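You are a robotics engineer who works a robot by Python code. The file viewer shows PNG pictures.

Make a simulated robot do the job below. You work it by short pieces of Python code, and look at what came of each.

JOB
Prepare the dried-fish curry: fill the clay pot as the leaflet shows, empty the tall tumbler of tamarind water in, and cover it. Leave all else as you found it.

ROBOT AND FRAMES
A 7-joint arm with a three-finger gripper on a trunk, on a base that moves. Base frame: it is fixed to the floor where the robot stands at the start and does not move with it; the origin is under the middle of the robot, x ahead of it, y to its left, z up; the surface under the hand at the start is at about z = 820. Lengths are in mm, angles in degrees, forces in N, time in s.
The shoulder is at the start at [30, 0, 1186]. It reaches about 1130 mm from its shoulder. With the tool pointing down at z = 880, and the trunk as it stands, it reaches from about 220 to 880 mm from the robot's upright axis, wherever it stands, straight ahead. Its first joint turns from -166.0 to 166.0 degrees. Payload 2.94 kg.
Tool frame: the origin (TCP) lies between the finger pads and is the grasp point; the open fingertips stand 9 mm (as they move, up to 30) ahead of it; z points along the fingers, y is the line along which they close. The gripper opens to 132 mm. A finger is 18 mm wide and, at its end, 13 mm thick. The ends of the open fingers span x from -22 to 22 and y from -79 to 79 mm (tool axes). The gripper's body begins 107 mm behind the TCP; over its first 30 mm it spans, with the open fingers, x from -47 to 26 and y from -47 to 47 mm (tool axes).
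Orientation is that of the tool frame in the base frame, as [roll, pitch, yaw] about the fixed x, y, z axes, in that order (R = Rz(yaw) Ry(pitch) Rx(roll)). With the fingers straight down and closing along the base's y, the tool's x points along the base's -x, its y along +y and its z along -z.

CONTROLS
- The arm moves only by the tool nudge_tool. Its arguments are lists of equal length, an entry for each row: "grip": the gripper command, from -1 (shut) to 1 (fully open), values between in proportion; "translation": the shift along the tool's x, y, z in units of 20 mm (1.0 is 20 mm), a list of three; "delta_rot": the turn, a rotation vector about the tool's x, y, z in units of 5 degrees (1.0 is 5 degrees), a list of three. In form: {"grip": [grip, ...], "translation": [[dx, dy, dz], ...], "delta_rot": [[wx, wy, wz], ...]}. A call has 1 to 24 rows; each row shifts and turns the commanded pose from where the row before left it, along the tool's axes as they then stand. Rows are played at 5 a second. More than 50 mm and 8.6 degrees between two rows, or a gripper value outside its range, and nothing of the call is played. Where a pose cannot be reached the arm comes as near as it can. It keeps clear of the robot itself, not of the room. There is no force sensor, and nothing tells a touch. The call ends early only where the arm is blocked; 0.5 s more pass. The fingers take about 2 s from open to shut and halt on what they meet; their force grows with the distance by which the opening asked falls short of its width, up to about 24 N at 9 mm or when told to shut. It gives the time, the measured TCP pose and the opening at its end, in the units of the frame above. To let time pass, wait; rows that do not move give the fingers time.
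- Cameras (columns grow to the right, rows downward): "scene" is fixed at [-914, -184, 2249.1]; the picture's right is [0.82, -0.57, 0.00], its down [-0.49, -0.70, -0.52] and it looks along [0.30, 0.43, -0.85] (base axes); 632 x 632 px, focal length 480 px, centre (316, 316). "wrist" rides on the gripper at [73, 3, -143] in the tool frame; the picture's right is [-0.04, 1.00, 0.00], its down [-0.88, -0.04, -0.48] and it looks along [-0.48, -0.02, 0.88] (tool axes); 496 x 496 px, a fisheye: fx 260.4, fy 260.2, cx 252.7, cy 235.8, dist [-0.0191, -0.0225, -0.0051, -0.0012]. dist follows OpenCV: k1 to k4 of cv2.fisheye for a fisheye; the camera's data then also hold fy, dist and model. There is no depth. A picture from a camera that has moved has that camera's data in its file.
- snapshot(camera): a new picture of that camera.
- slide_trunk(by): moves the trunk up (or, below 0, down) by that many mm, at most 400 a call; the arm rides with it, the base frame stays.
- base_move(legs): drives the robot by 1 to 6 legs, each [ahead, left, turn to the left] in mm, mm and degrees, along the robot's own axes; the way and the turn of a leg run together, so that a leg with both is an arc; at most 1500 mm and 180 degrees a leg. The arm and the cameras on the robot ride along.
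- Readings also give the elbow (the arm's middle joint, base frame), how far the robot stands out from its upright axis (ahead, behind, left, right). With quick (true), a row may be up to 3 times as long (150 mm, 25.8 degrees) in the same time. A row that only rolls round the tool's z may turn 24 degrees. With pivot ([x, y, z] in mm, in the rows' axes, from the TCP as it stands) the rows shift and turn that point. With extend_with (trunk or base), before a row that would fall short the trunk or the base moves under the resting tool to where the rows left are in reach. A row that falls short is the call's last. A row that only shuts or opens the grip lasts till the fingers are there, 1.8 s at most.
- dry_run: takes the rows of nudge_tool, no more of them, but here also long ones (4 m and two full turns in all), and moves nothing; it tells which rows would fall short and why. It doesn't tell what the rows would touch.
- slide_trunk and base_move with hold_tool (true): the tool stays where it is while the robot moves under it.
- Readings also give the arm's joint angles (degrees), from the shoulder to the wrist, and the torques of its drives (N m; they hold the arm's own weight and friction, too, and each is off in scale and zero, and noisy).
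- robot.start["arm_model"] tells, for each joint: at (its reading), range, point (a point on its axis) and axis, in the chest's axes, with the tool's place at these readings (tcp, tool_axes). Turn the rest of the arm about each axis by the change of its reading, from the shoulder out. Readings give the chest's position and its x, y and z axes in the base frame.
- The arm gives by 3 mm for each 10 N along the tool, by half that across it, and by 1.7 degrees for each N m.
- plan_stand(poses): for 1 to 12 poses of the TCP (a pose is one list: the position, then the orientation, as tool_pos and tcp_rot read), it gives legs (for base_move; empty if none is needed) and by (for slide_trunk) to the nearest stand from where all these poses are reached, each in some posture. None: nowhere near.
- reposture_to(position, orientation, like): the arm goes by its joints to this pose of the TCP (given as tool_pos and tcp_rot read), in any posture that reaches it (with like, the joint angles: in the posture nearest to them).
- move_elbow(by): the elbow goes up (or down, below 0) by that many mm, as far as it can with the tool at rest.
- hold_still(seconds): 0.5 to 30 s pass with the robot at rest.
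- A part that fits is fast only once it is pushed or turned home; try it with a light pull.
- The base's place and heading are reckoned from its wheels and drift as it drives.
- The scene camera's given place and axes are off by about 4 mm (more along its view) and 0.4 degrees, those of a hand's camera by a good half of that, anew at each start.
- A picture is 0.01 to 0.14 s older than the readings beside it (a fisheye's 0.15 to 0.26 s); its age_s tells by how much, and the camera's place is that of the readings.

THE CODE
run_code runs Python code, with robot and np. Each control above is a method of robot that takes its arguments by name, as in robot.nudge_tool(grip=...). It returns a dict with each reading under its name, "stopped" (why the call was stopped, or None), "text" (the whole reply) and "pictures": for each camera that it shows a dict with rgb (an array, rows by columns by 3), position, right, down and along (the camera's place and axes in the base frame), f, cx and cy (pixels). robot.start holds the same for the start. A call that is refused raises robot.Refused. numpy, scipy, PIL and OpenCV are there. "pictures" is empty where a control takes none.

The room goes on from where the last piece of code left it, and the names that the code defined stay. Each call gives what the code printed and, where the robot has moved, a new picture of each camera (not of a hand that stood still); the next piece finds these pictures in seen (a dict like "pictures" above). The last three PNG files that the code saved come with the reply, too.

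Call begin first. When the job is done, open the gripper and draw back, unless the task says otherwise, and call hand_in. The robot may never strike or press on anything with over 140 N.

Request:
begin()

```text
The code runs in /workdir/runs/start0.
t: 0.0
tool_pos: [413.9, 276.9, 1090.0]
tcp_rot: [-179.9, -0.1, -180.0]
finger_gap: 132.2
joint angles: [-35.7, -1.9, 27.2, 104.6, 0.0, 49.9, 35.7]
joint torques: [0.29, -23.1, -17.33, -11.4, 0.1, 0.15, -0.17]
elbow: [133.0, 74.4, 1593.8]
trunk travel left (down, up): [-250.0, 290.0]
robot x, y, heading: [1.1, -1.4, 0.0]
stands out: [480.0, 270.0, 366.0, 270.0]
chest position: [3.1, 3.3, 1185.6]
chest axes: [[1.0, 0.0, -0.003], [0.0, 1.0, -0.0027], [0.003, 0.0027, 1.0]]
at 0 s; pictures: scene, wrist
```

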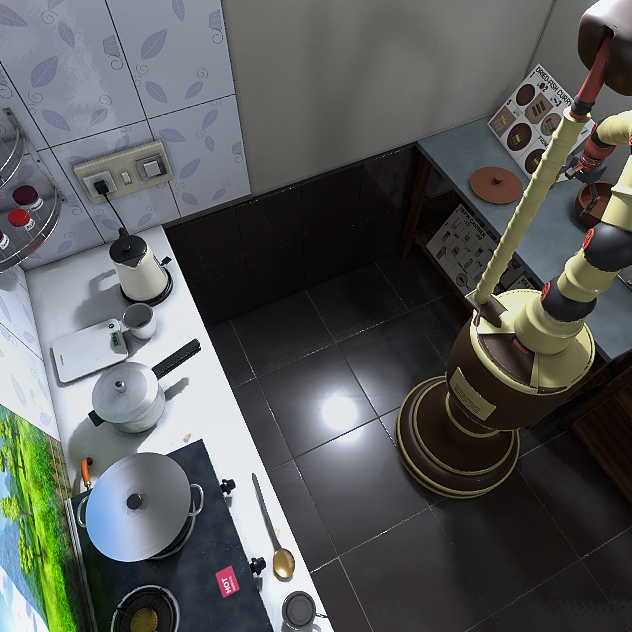

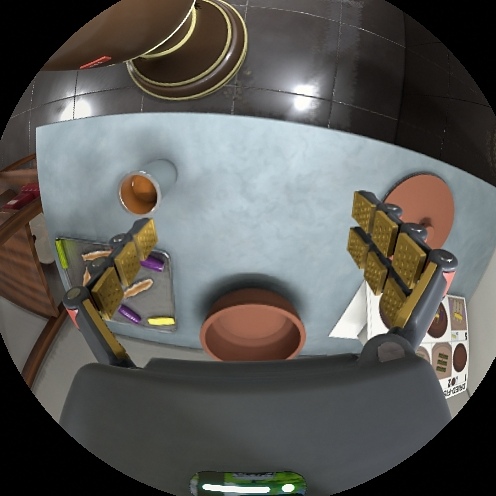

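```python
from PIL import Image
import cv2, json
st=robot.start
for k,v in st.items():
    if k!='pictures': print(k, v)
for c,p in st['pictures'].items():
    print(c,{k:v for k,v in p.items() if k!='rgb'})
def up(rgb,box,s,name):
    im=Image.fromarray(np.asarray(rgb).astype(np.uint8)).crop(box)
    im=im.resize((int(im.width*s),int(im.height*s)),Image.LANCZOS); im.save(name)
up(st['pictures']['scene']['rgb'],(400,30,632,330),4,'a.png')
up(st['pictures']['wrist']['rgb'],(0,0,496,496),2.4,'b.png')
```

```text
stopped None
text t: 0.0
tool_pos: [413.9, 276.9, 1090.0]
tcp_rot: [-179.9, -0.1, -180.0]
finger_gap: 132.2
joint angles: [-35.7, -1.9, 27.2, 104.6, 0.0, 49.9, 35.7]
joint torques: [0.29, -23.1, -17.33, -11.4, 0.1, 0.15, -0.17]
elbow: [133.0, 74.4, 1593.8]
trunk travel left (down, up): [-250.0, 290.0]
robot x, y, heading: [1.1, -1.4, 0.0]
stands out: [480.0, 270.0, 366.0, 270.0]
chest position: [3.1, 3.3, 1185.6]
chest axes: [[1.0, 0.0, -0.003], [0.0, 1.0, -0.0027], [0.003, 0.0027, 1.0]]
t 0.0
tool_pos [413.9, 276.9, 1090.0]
tcp_rot [-179.9, -0.1, -180.0]
finger_gap 132.2
joint angles [-35.7, -1.9, 27.2, 104.6, 0.0, 49.9, 35.7]
joint torques [0.29, -23.1, -17.33, -11.4, 0.1, 0.15, -0.17]
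elbow [133.0, 74.4, 1593.8]
trunk travel left (down, up) [-250.0, 290.0]
robot x, y, heading [1.1, -1.4, 0.0]
stands out [480.0, 270.0, 366.0, 270.0]
chest position [3.1, 3.3, 1185.6]
chest axes [[1.0, 0.0, -0.003], [0.0, 1.0, -0.0027], [0.003, 0.0027, 1.0]]
arm_model {'at': [-35.74, -1.86, 27.16, 104.64, 0.02, 49.91, 35.73], 'range': [[-164.0, 164.0], [-84.0, 118.0], [-26.0, 95.0], [2.0, 147.0], [-164.0, 164.0], [-115.0, 115.0], [-172.0, 172.0]], 'point': [[27.0, -2.7, -176.8], [26.5, -3.2, 1.1], [19.9, -8.1, 224.6], [127.4, 69.2, 409.5], [231.4, 144.1, 357.1], [406.7, 270.3, 177.8], [407.0, 270.6, 107.8]], 'axis': [[0.003, 0.0027, -1.0], [-0.5841, 0.8117, 0.0005], [-0.5841, 0.8117, 0.0005], [-0.5841, 0.8117, 0.0005], [0.6243, 0.4496, -0.6388], [-0.584, 0.8118, 0.0007], [0.005, 0.0044, -1.0]], 'slides': [False, False, False, False, False, False, False], 'tcp': [408.0, 271.5, -90.2], 'tool_axes': [[-1.0, 0.0, -0.005], [0.0, 1.0, 0.0044], [0.005, 0.0044, -1.0]]}
scene {'position': array([-914. , -184. , 2249.1]), 'right': array([ 0.8187, -0.5742,  0.    ]), 'down': array([-0.4902, -0.6989, -0.5208]), 'along': array([ 0.2991,  0.4264, -0.8537]), 'f': 480.4, 'cx': 316.0, 'cy': 316.0, 'age_s': 0.046}
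wrist {'position': array([ 341.4,  282.1, 1233.2]), 'right': array([ 4.270e-02,  9.991e-01, -4.000e-04]), 'down': array([ 0.8789, -0.0374,  0.4755]), 'along': array([ 0.4751, -0.0207, -0.8797]), 'f': 260.4, 'cx': 252.7, 'cy': 235.8, 'fy': 260.2, 'dist': array([-0.0191, -0.0225, -0.0051, -0.0012]), 'model': 'fisheye', 'age_s': 0.203}
at 0 s; pictures: a.png, b.png
```

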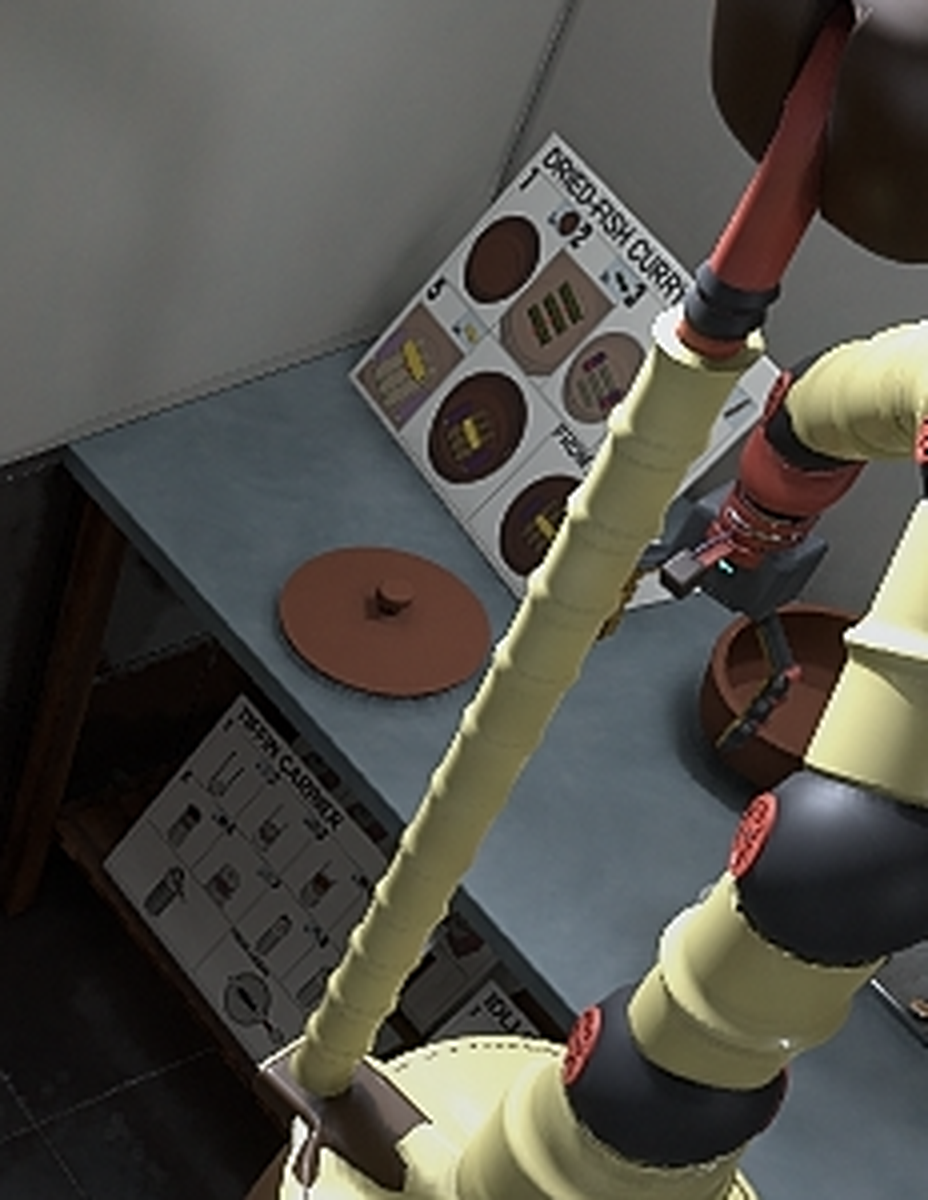

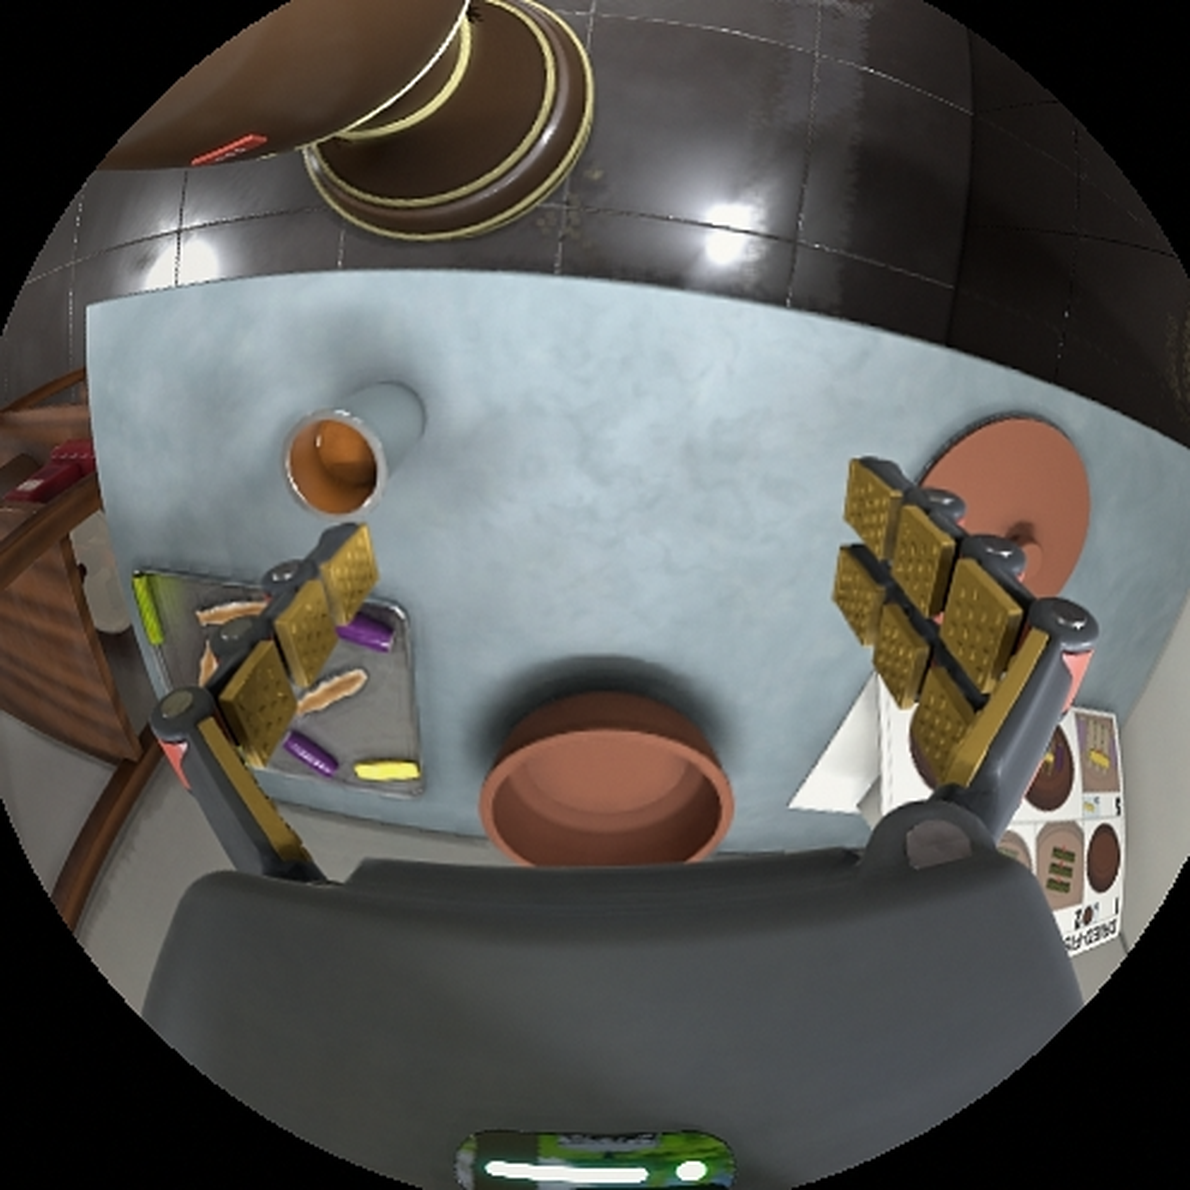

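```python
from scipy.spatial.transform import Rotation as Rot, Slerp
import time
def Rm(rpy): return Rot.from_euler('xyz',rpy,degrees=True).as_matrix()
def rpy(R): return Rot.from_matrix(R).as_euler('xyz',degrees=True)
def ray(p,u,v):
    if p.get('model')=='fisheye':
        K=np.array([[p['f'],0,p['cx']],[0,p['fy'],p['cy']],[0,0,1.]])
        x=(u-p['cx'])/p['f']; y=(v-p['cy'])/p['fy']; td=np.hypot(x,y); k=p['dist']; t=td
        for _ in range(20):
            f=t*(1+k[0]*t**2+k[1]*t**4+k[2]*t**6+k[3]*t**8)-td
            df=1+3*k[0]*t**2+5*k[1]*t**4+7*k[2]*t**6+9*k[3]*t**8
            t-=f/df
        s=np.sin(t)/max(td,1e-9)
        d=x*s*p['right']+y*s*p['down']+np.cos(t)*p['along']
    else:
        d=(u-p['cx'])/p['f']*p['right']+(v-p['cy'])/p['f']*p['down']+p['along']
    return d/np.linalg.norm(d)
def bp(p,u,v,z):
    d=ray(p,u,v); o=np.array(p['position']); return o+d*(z-o[2])/d[2]
def proj(p,P):
    P=np.asarray(P,float); D=P-p['position']
    x=D@p['right']; y=D@p['down']; z=D@p['along']
    if p.get('model')=='fisheye':
        r=np.hypot(x,y); t=np.arctan2(r,z); k=p['dist']
        td=t*(1+k[0]*t**2+k[1]*t**4+k[2]*t**6+k[3]*t**8)
        return np.stack([p['cx']+p['f']*td*x/np.maximum(r,1e-9),p['cy']+p['fy']*td*y/np.maximum(r,1e-9)],-1)
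    return np.stack([p['cx']+p['f']*x/z,p['cy']+p['f']*y/z],-1)
def tri(obs):
    A=np.zeros((3,3)); b=np.zeros(3)
    for p,u,v in obs:
        d=ray(p,u,v); M=np.eye(3)-np.outer(d,d); A+=M; b+=M@p['position']
    X=np.linalg.solve(A,b)
    return X,[np.round(proj(p,X)-[u,v],1).tolist() for p,u,v in obs]
def plane(p,O,ex,ey,w,h,s):
    # picture of a plane; O top-left, ex right, ey down, s px/mm
    i,j=np.meshgrid(np.arange(int(w*s)),np.arange(int(h*s)))
    P=np.asarray(O,float)+i[...,None]/s*np.asarray(ex,float)+j[...,None]/s*np.asarray(ey,float)
    uv=proj(p,P).astype(np.float32)
    return cv2.remap(np.asarray(p['rgb']).astype(np.uint8),uv[...,0],uv[...,1],cv2.INTER_CUBIC)
def ortho(p,x0,x1,y0,y1,z,s,name=None,grid=50):
    # up = +x, left = +y
    im=plane(p,[x1,y1,z],[0,-1,0],[-1,0,0],y1-y0,x1-x0,s).copy()
    if grid:
        for x in range(int(np.ceil(x0/grid))*grid,int(x1)+1,grid):
            r=int((x1-x)*s); cv2.line(im,(0,r),(14,r),(255,0,0),1); cv2.putText(im,str(x),(16,r+4),0,0.45,(255,0,0),1)
            for y in range(int(np.ceil(y0/grid))*grid,int(y1)+1,grid):
                cv2.drawMarker(im,(int((y1-y)*s),r),(255,0,0),cv2.MARKER_CROSS,6,1)
        for y in range(int(np.ceil(y0/grid))*grid,int(y1)+1,grid):
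            c=int((y1-y)*s); cv2.line(im,(c,0),(c,14),(255,0,0),1); cv2.putText(im,str(y),(c-12,28),0,0.45,(255,0,0),1)
    if name: Image.fromarray(im).save(name)
    return im
W0=st['pictures']['wrist']; S0=st['pictures']['scene']
ortho(W0,200,900,-300,1000,820,0.95,'a.png',100)
for n,(u,v) in dict(tl=(555,134),bl=(350,376),br=(543,620)).items():
    print(n,bp(S0,400+u/4,30+v/4,820))
print(tri([(S0,400+555/4,30+134/4),(W0,1121/2.4,938/2.4)]))
print(tri([(S0,400+350/4,30+376/4),(W0,1115/2.4,716/2.4)]))
print(tri([(S0,400+394/4,30+590/4),(W0,1026/2.4,553/2.4)]))
```

```text
tl [1393.30181339 1115.82277444  820.        ]
bl [828.86587321 924.52045752 820.        ]
br [707.04609581 527.50560489 820.        ]
(array([ 944.53997056,  865.0498821 , 1095.77643703]), [[-0.6, 0.3], [-0.4, 0.7]])
(array([810.62141074, 914.41362118, 829.07890373]), [[-0.6, 0.9], [0.2, 1.4]])
(array([541.48631447, 606.43580677, 878.07952286]), [[-0.1, 2.0], [2.9, 2.6]])
at 0 s; pictures: a.png
```

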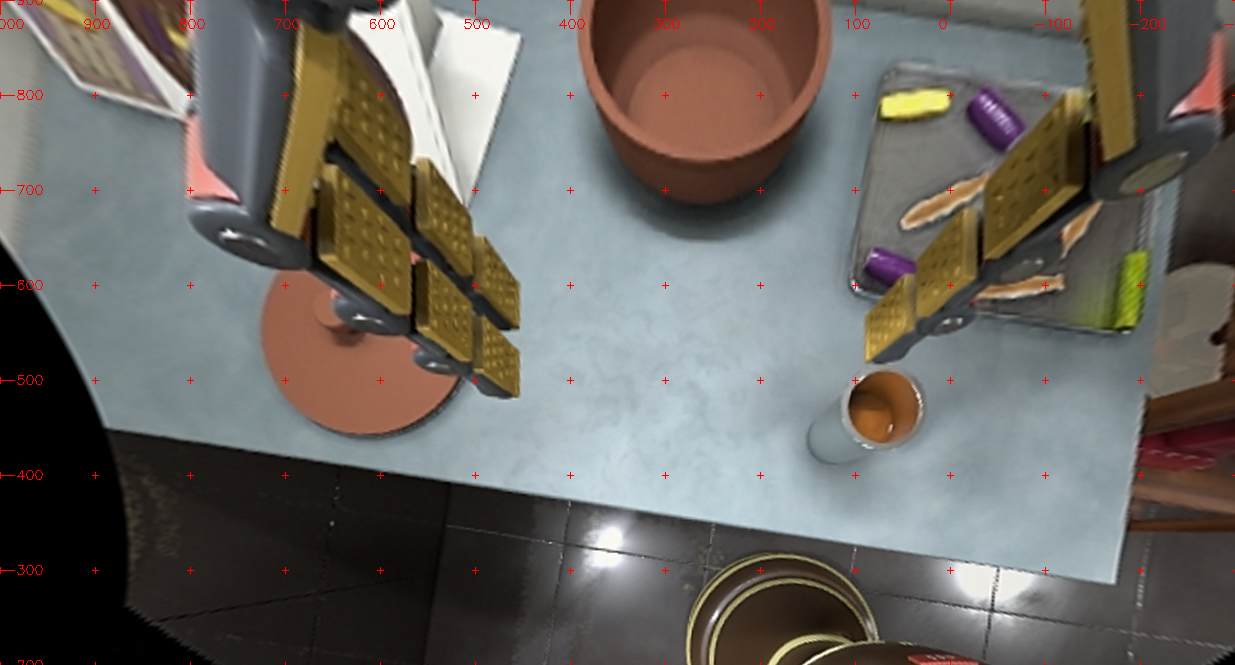

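```python
state={'r':st,'g':1.0}
def cur():
    r=state['r']; return np.array(r['tool_pos'],float),Rm(r['tcp_rot'])
def rows_to(p0,R0,p1,R1,step=30,rstep=6,nmin=1,ease=False):
    p1=np.asarray(p1,float)
    rv=Rot.from_matrix(R0.T@R1).as_rotvec(); ang=np.degrees(np.linalg.norm(rv))
    n=max(nmin,int(np.ceil(np.linalg.norm(p1-p0)/step)),int(np.ceil(ang/rstep)))
    s=np.linspace(0,1,n+1)
    if ease and n>=3:
        w=np.ones(n+2); w[0]=w[-1]=0.33; w[1]=w[-2]=0.67; s=np.concatenate([[0],np.cumsum(w)/w.sum()]); n+=2
    T=[];D=[]
    for i in range(n):
        Ri=R0@Rot.from_rotvec(rv*s[i]).as_matrix()
        T.append((Ri.T@((p1-p0)*(s[i+1]-s[i]))/20).tolist()); D.append((np.degrees(rv)*(s[i+1]-s[i])/5).tolist())
    return T,D
def show(r):
    print('t',r['t'],'pos',r['tool_pos'],'rot',r['tcp_rot'],'gap',r['finger_gap'],'J',r['joint angles'],'stopped',r['stopped'])
def play(T,D,g=None,verbose=True,**kw):
    if g is not None: state['g']=g
    for i in range(0,len(T),24):
        r=robot.nudge_tool(grip=[state['g']]*len(T[i:i+24]),translation=T[i:i+24],delta_rot=D[i:i+24],**kw)
        state['r']=r
        if r['stopped']: print(r['text']); break
    if verbose: show(r)
    return r
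def go(p1,R1=None,g=None,step=30,rstep=6,nmin=1,ease=True,verbose=True,**kw):
    p0,R0=cur()
    if R1 is None: R1=R0
    T,D=rows_to(p0,R0,p1,R1,step,rstep,nmin,ease)
    return play(T,D,g,verbose,**kw)
def dry(poses):
    p0,R0=cur(); T=[];D=[]
    for p1,R1 in poses:
        t,d=rows_to(p0,R0,p1,R1,400,60); T+=t;D+=d; p0=np.asarray(p1,float);R0=R1
    r=robot.dry_run(grip=[state['g']]*len(T),translation=T,delta_rot=D); print(r['text']); return r
def Rz(a): return Rot.from_euler('z',a,degrees=True).as_matrix()
def Ry(a): return Rot.from_euler('y',a,degrees=True).as_matrix()
def Rx(a): return Rot.from_euler('x',a,degrees=True).as_matrix()
RD=np.diag([-1.,1,-1])
def Rt(yaw=0,tilt=0): return Rz(yaw)@Ry(-tilt)@RD   # tilt>0: fingers point forward
CAM=np.array([73,3,-143.])
def snap(c='wrist'):
    r=robot.snapshot(camera=c); return r['pictures'][c]
R1=Rt(-5,45); cam=np.array([570,720,1120.]); p1=cam-R1@CAM
print(p1,R1[:,2])
dry([(p1,R1)])
```

```text
[ 721.89239447  703.6996779  1070.50252532] [ 0.70441603 -0.06162842 -0.70710678]
would fall short: row 2 (row 2: the arm is stretched; short by 17.0 mm and 1.0 degrees; no clear posture reaches the last pose from here; it does with the base 71.0 mm ahead and 71.0 to the left; it does with the tool turned by [21.0, -2.0, 21.0] degrees about the base axes; with extend_with the robot looks for a place from which the rows are in reach)
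at 0 s; pictures: scene, wrist
```

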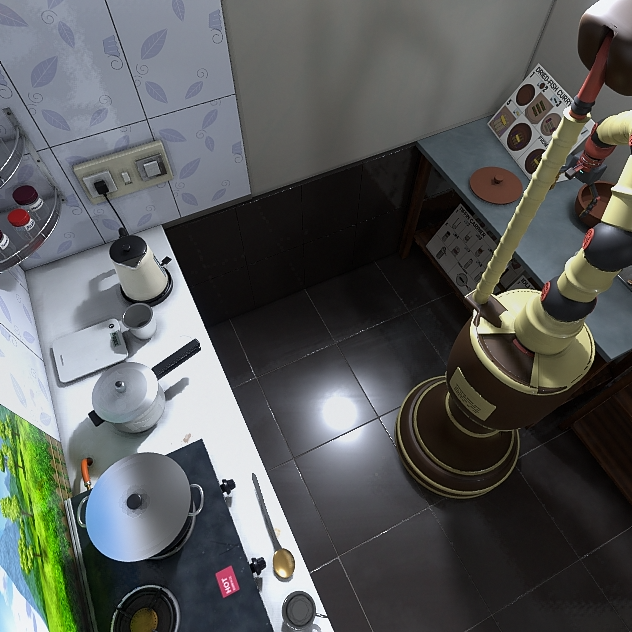

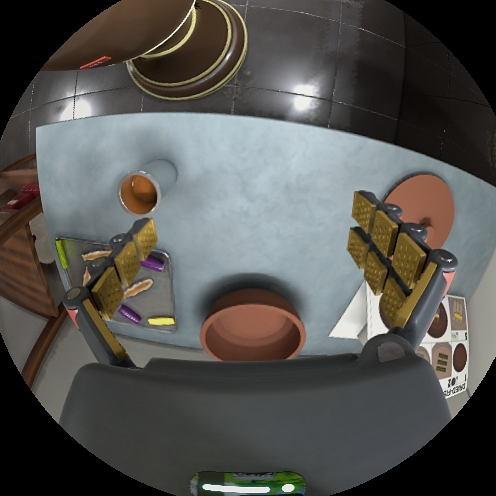

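```python
R1=Rt(5,52); cam=np.array([550,670,1090.]); p1=cam-R1@CAM
print(p1)
r=dry([(p1,R1)])
if 'would fall short' not in r['text']:
    go(p1,R1)
    L1=snap()
    Image.fromarray(np.asarray(L1['rgb'])[::-1,::-1]).resize((1240,1240),Image.LANCZOS).save('a.png')
```

```text
[ 707.29046742  680.74967327 1059.48519404]
every row is in reach
t 4.5 pos [707.6, 681.2, 1060.8] rot [179.7, 52.1, -175.2] gap 132.2 J [-54.8, 52.7, 19.3, 40.5, -58.7, 44.7, 85.5] stopped None
at 4 s; pictures: scene, wrist, a.png
```

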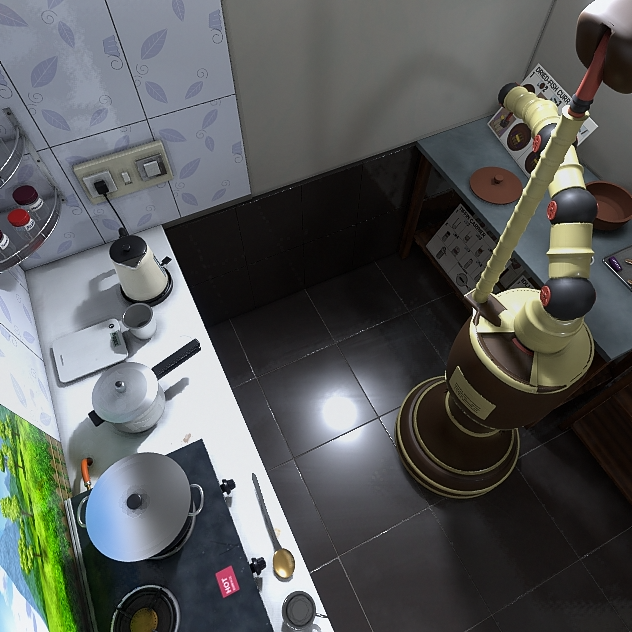

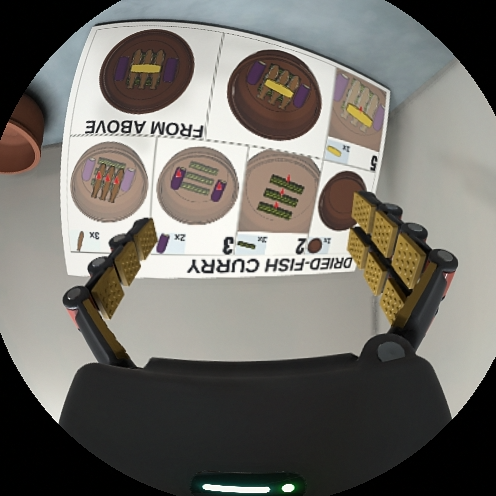

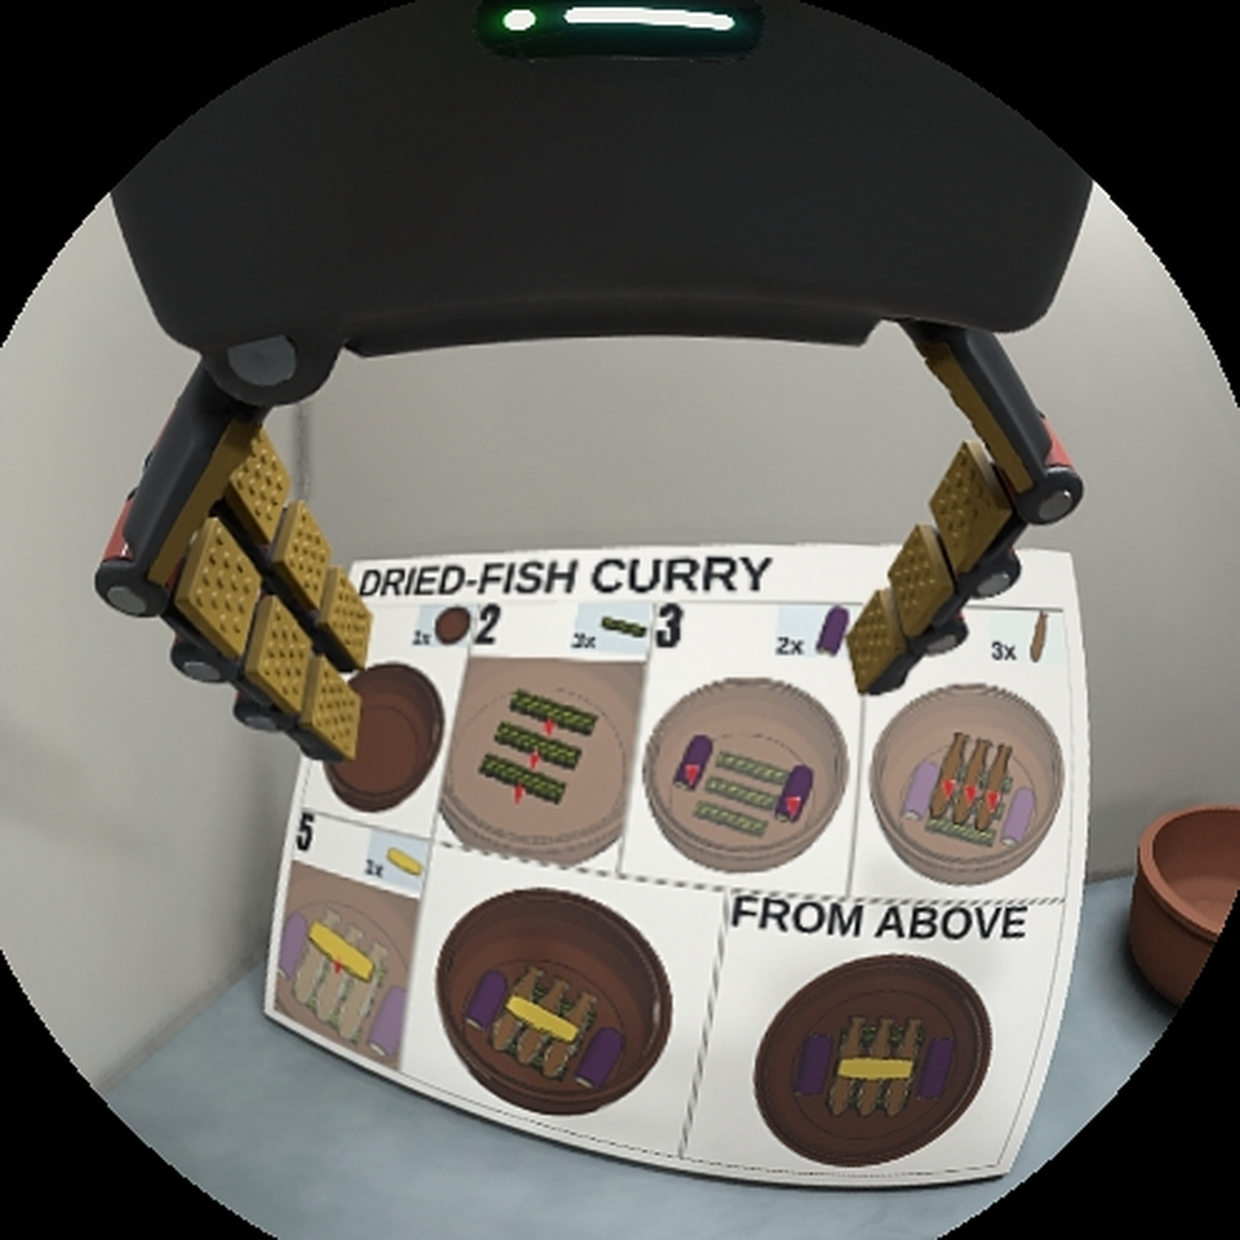

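```python
f=lambda x,y:(495.5-x/2.5,495.5-y/2.5)
S1=seen['scene']
BL,e=tri([(S0,400+350/4-.5,30+376/4-.5),(W0,1115/2.4-.5,716/2.4-.5),(L1,*f(265,1020))]);print(BL,e)
BR=bp(L1,*f(1007,1177),BL[2]);print(BR)
TL=np.array([944.5,865,1095.8])
ex=(BR-BL)/np.linalg.norm(BR-BL); ey=BL-TL; ey-=ex*(ey@ex); H=np.linalg.norm(ey); ey/=H
print(np.linalg.norm(BR-BL),H)
LO=BL-ey*H
im=plane(L1,LO-10*ex-10*ey,ex,ey,430,H+20,3.2); Image.fromarray(im).save('a.png')
Lex,Ley,LH=ex,ey,H
```

```text
[807.13325238 913.10655573 826.23316824] [[-0.7, 2.4], [0.5, 0.5], [1.4, 4.5]]
[674.81589079 510.14984549 826.23316824]
424.1249751011525 306.336444171565
at 4 s; pictures: a.png
```

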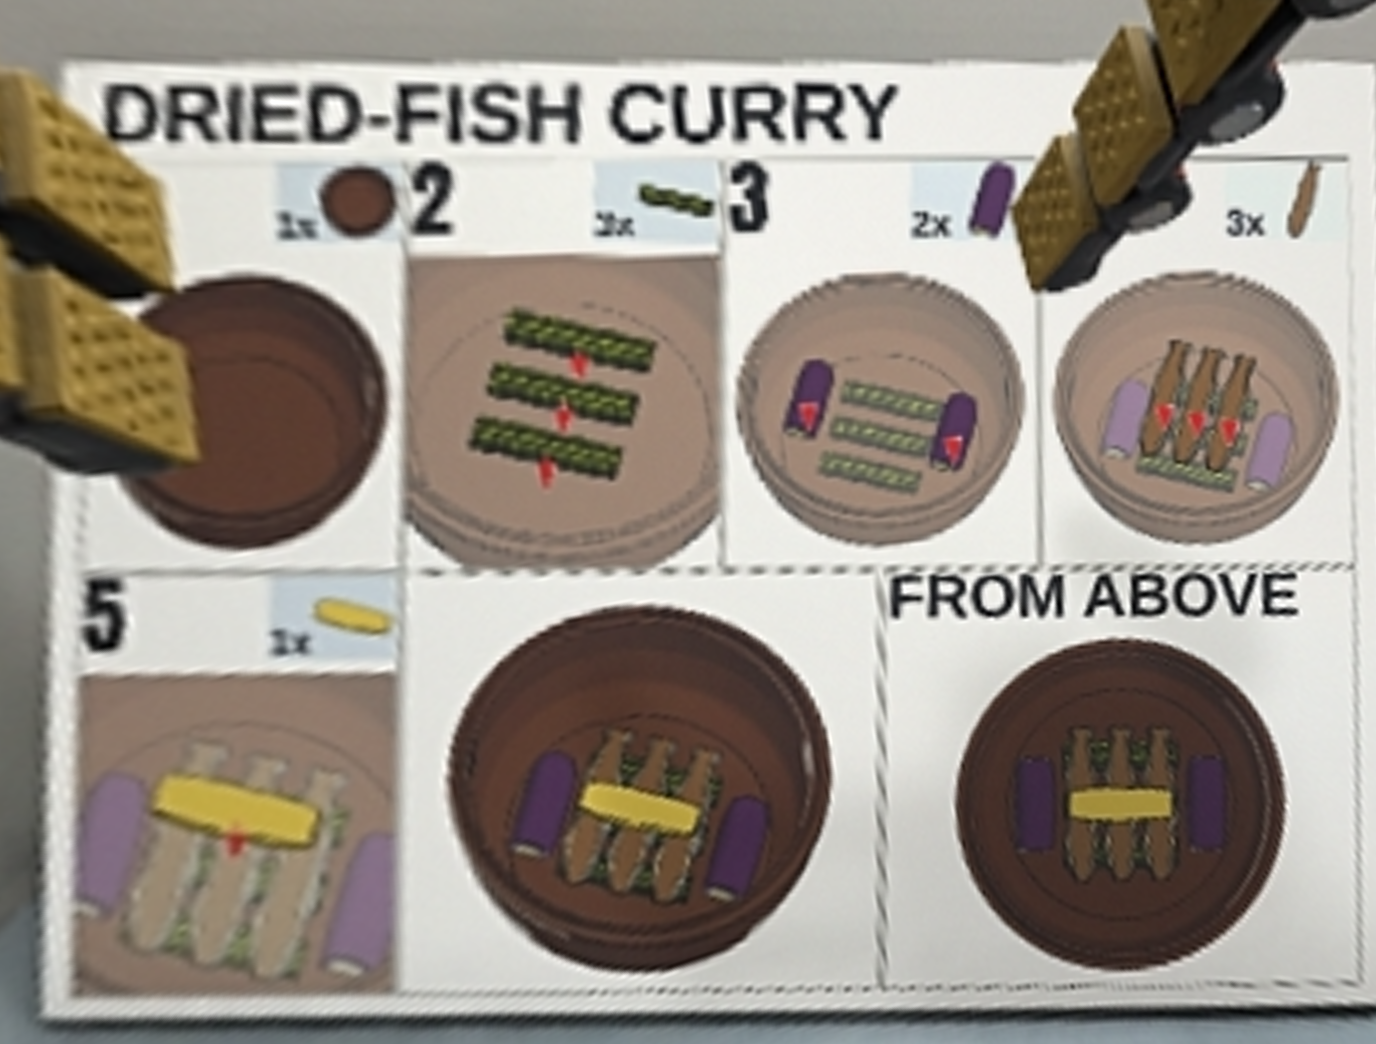

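```python
nrm=np.cross(Ley,Lex); print(nrm)
def clear(p,R):
    pts=[[x,y,z] for x in(-22,22) for y in (-79,79) for z in (9,-40)]+[[73,3,-120],[95,0,-143]]
    return min((p+R@np.array(q)-LO)@nrm for q in pts)
C=LO+340*Lex+241*Ley
R1=Rt(-12,68); cam=C+nrm*175+np.array([0,0,5]); p1=cam-R1@CAM
print(C,cam,p1,clear(p1,R1))
r=dry([(p1,R1)])
```

```text
[-0.83605016  0.27453061  0.47502956]
[730.54865746 580.39334712 883.72726856] [584.23988006 628.43620361 971.85744117] [740.05478523 592.24970132 985.97311969] 25.013694107773254
every row is in reach
at 4 s; pictures: scene, wrist
```

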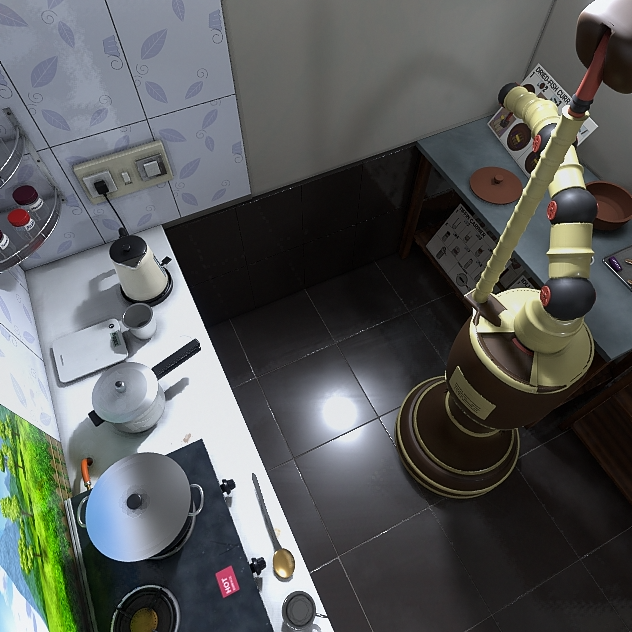

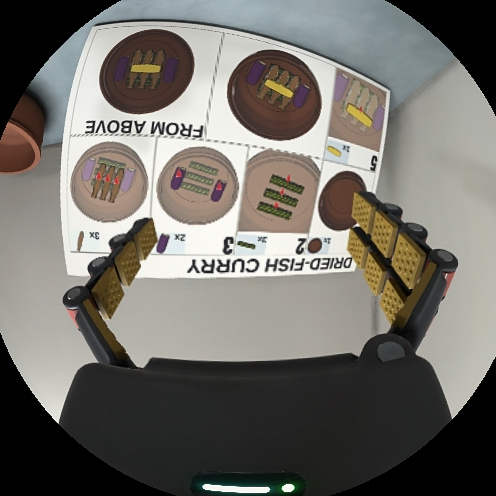

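```python
p1=p1+nrm*20
go(p1,R1)
L2=snap()
im=plane(L2,LO+110*ex+150*ey,ex,ey,320,160,4.5); Image.fromarray(im).save('a.png')
im=plane(L2,LO+110*ex+20*ey,ex,ey,320,160,4.5); Image.fromarray(im).save('b.png')
```

```text
t 6.8 pos [722.0, 596.6, 996.3] rot [-179.6, 68.0, 168.4] gap 132.2 J [-55.3, 55.1, 30.3, 37.1, -82.1, 59.7, 116.1] stopped None
at 7 s; pictures: scene, wrist, a.png, b.png
```

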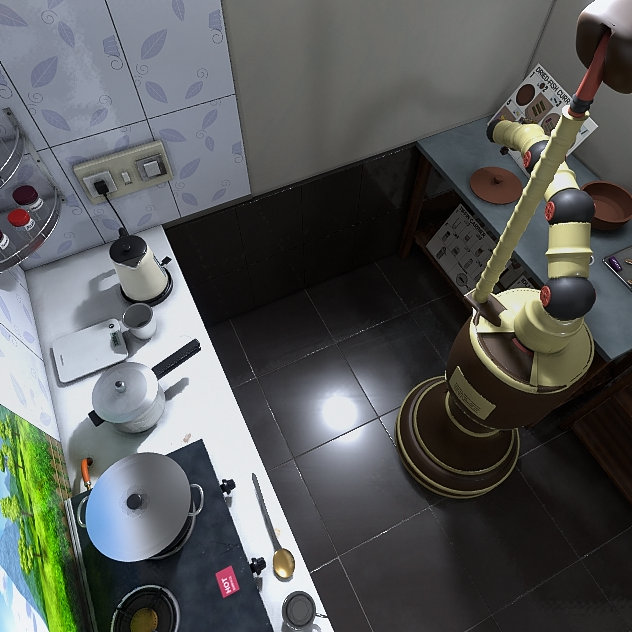

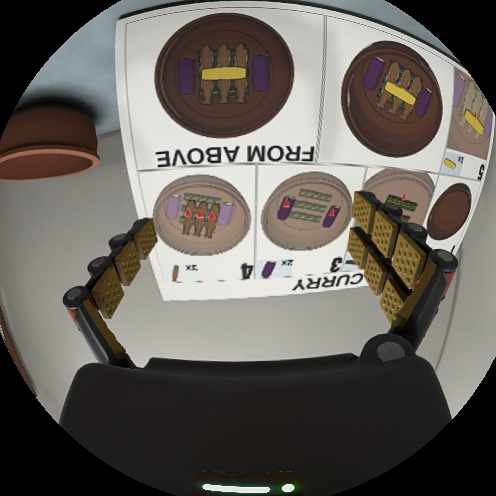

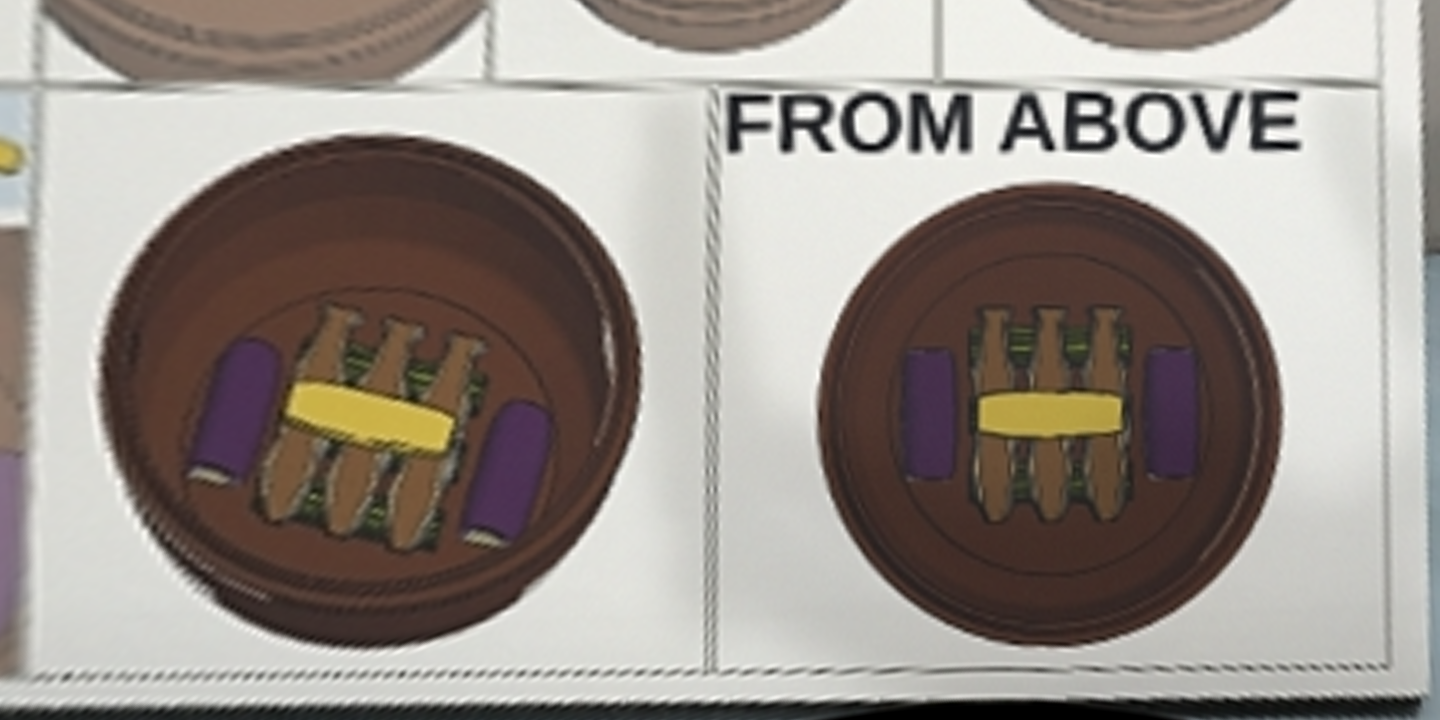

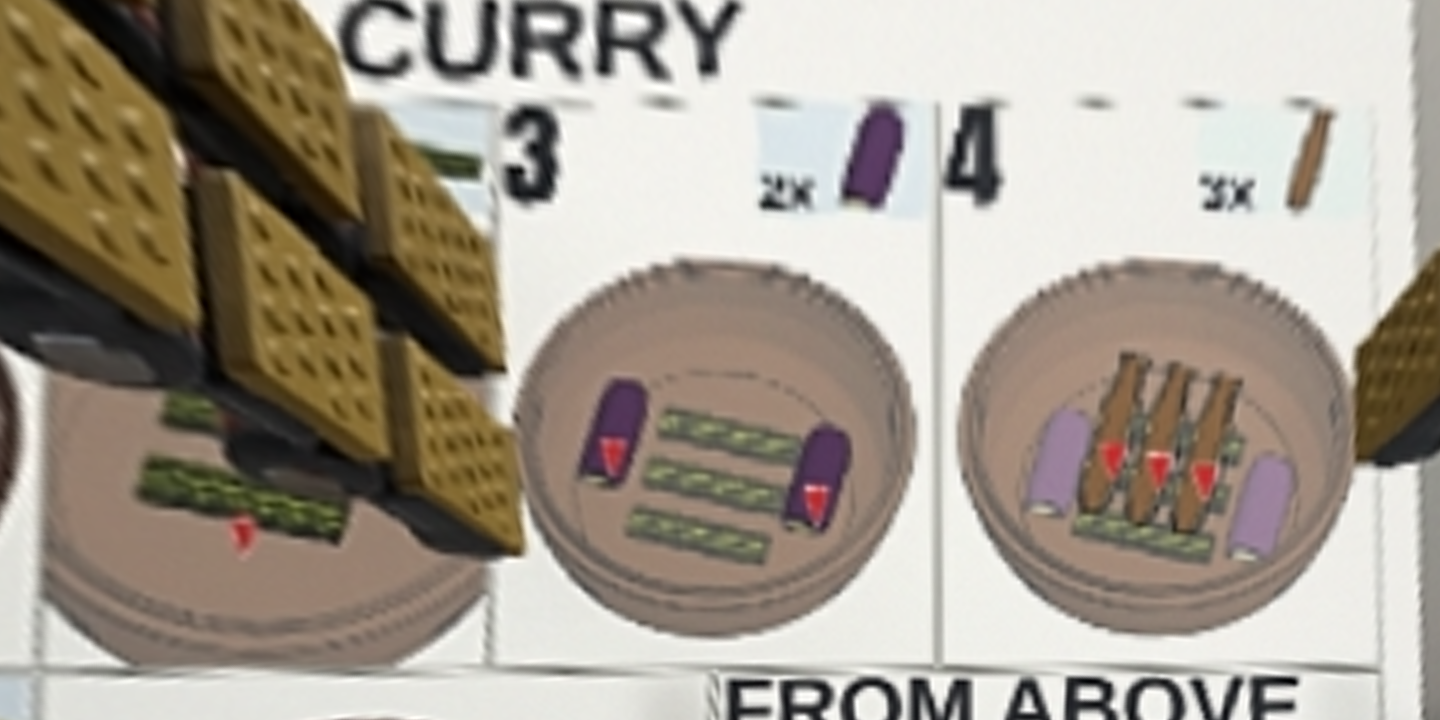

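```python
go([600,520,1090],Rt(0,30))
go([740,260,1040],Rt(0,0))
P1=snap()
ortho(P1,600,920,100,420,828,3.5,'a.png',50)
go([700,-50,1000],Rt(-8,0))
T1=snap()
ortho(T1,500,880,-250,150,828,3.2,'b.png',50)
```

```text
t 9.1 pos [598.8, 519.4, 1090.5] rot [179.9, 30.1, -179.9] gap 132.2 J [-50.1, 23.6, 28.2, 68.1, -33.4, 44.4, 71.1] stopped None
t 11.8 pos [741.1, 259.7, 1039.5] rot [-179.9, -0.3, 179.9] gap 132.2 J [-20.0, 39.9, 17.7, 56.1, 0.0, 66.2, 20.2] stopped None
t 15.5 pos [699.4, -49.7, 999.6] rot [-179.9, 0.3, 171.7] gap 132.2 J [4.4, 27.0, 26.5, 72.9, -0.1, 53.0, 4.0] stopped None
at 16 s; pictures: scene, wrist, a.png, b.png
```

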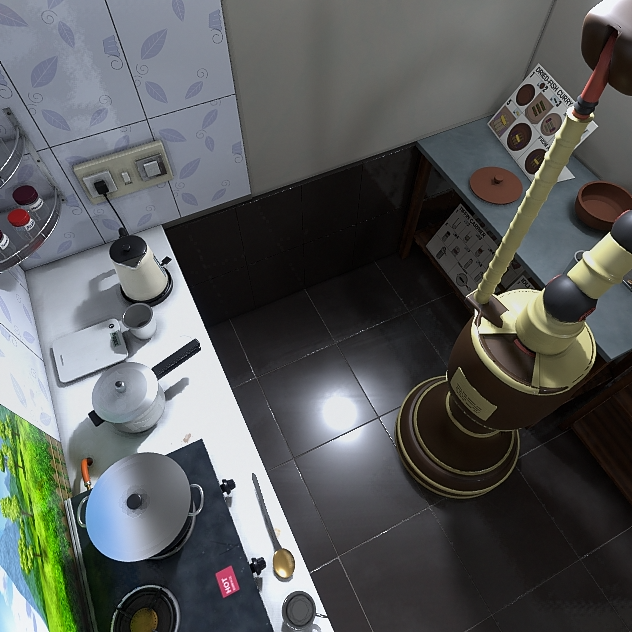

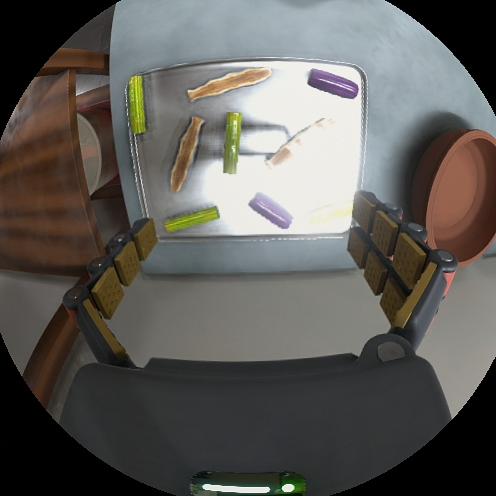

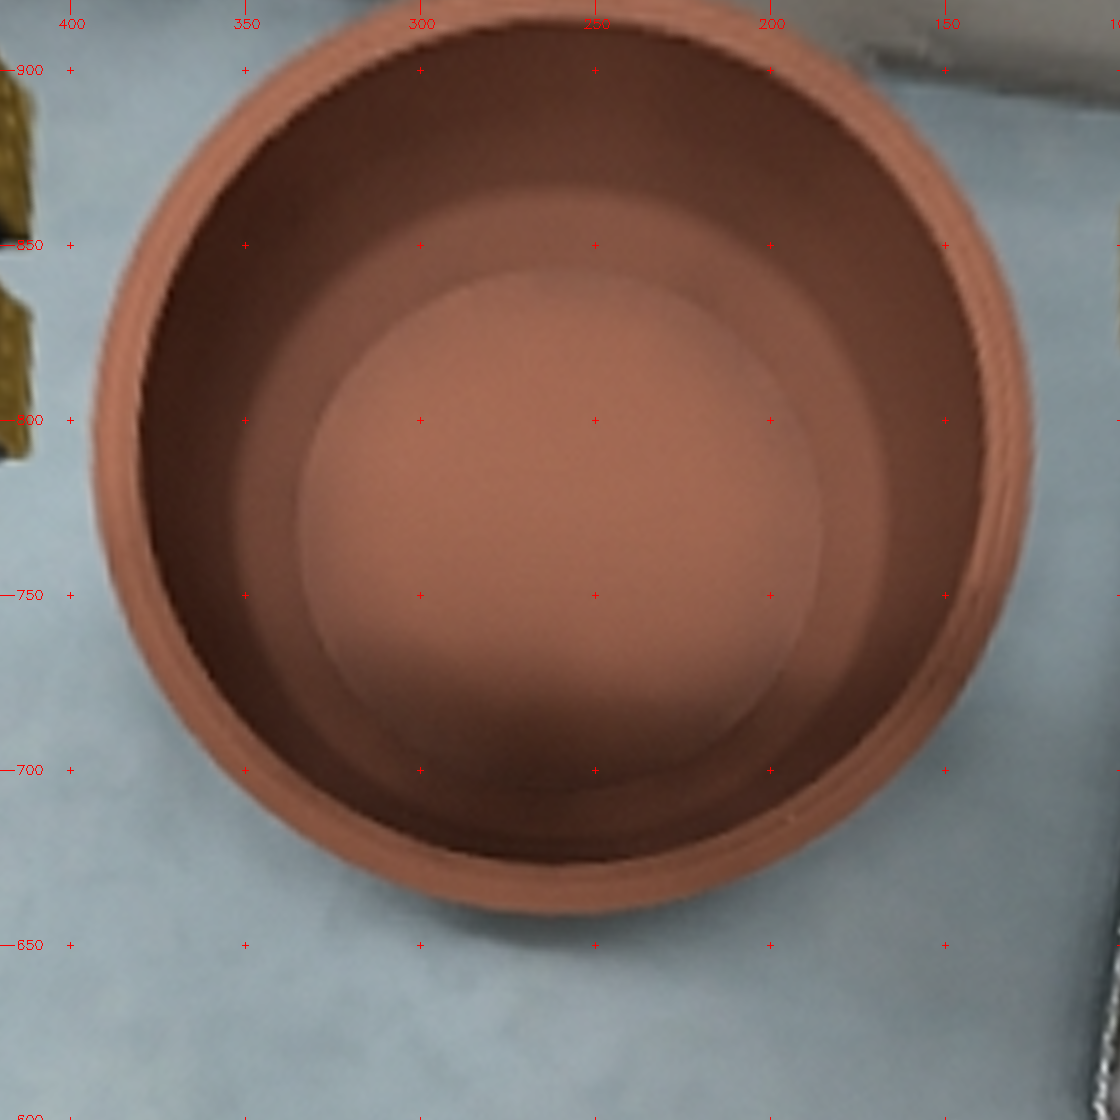

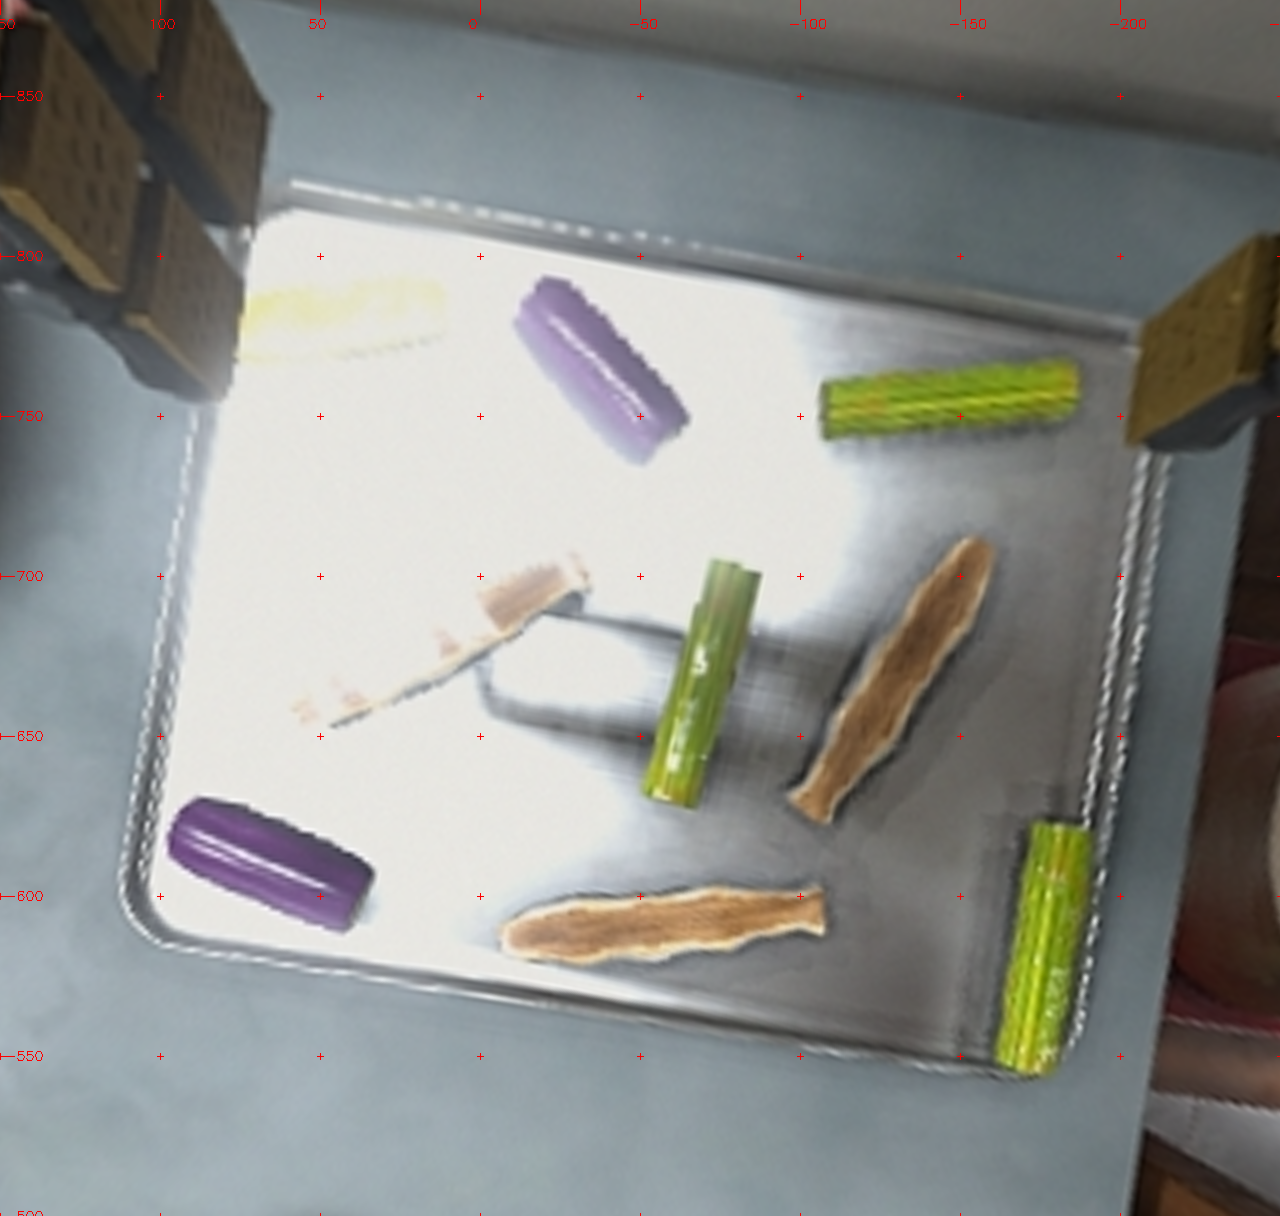

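```python
go([580,-50,960],Rt(-8,10))
T2=snap()
ortho(T2,500,880,-250,150,828,3.2,'a.png',50)
go([600,-175,920],Rt(-8,0))
T3=snap()
up(T3['rgb'],(100,20,400,320),4,'b.png')
ortho(T3,500,880,-250,150,828,3.2,'c.png',50)
```

```text
t 17.4 pos [580.0, -49.7, 960.6] rot [180.0, 9.9, 172.1] gap 132.2 J [5.2, 7.7, 38.5, 96.7, -0.6, 27.0, 3.3] stopped None
t 19.8 pos [599.6, -176.2, 918.8] rot [179.7, 0.1, 172.3] gap 132.2 J [17.4, 22.2, 34.5, 83.5, 0.6, 39.6, -10.2] stopped None
at 20 s; pictures: scene, wrist, a.png, b.png, c.png
```

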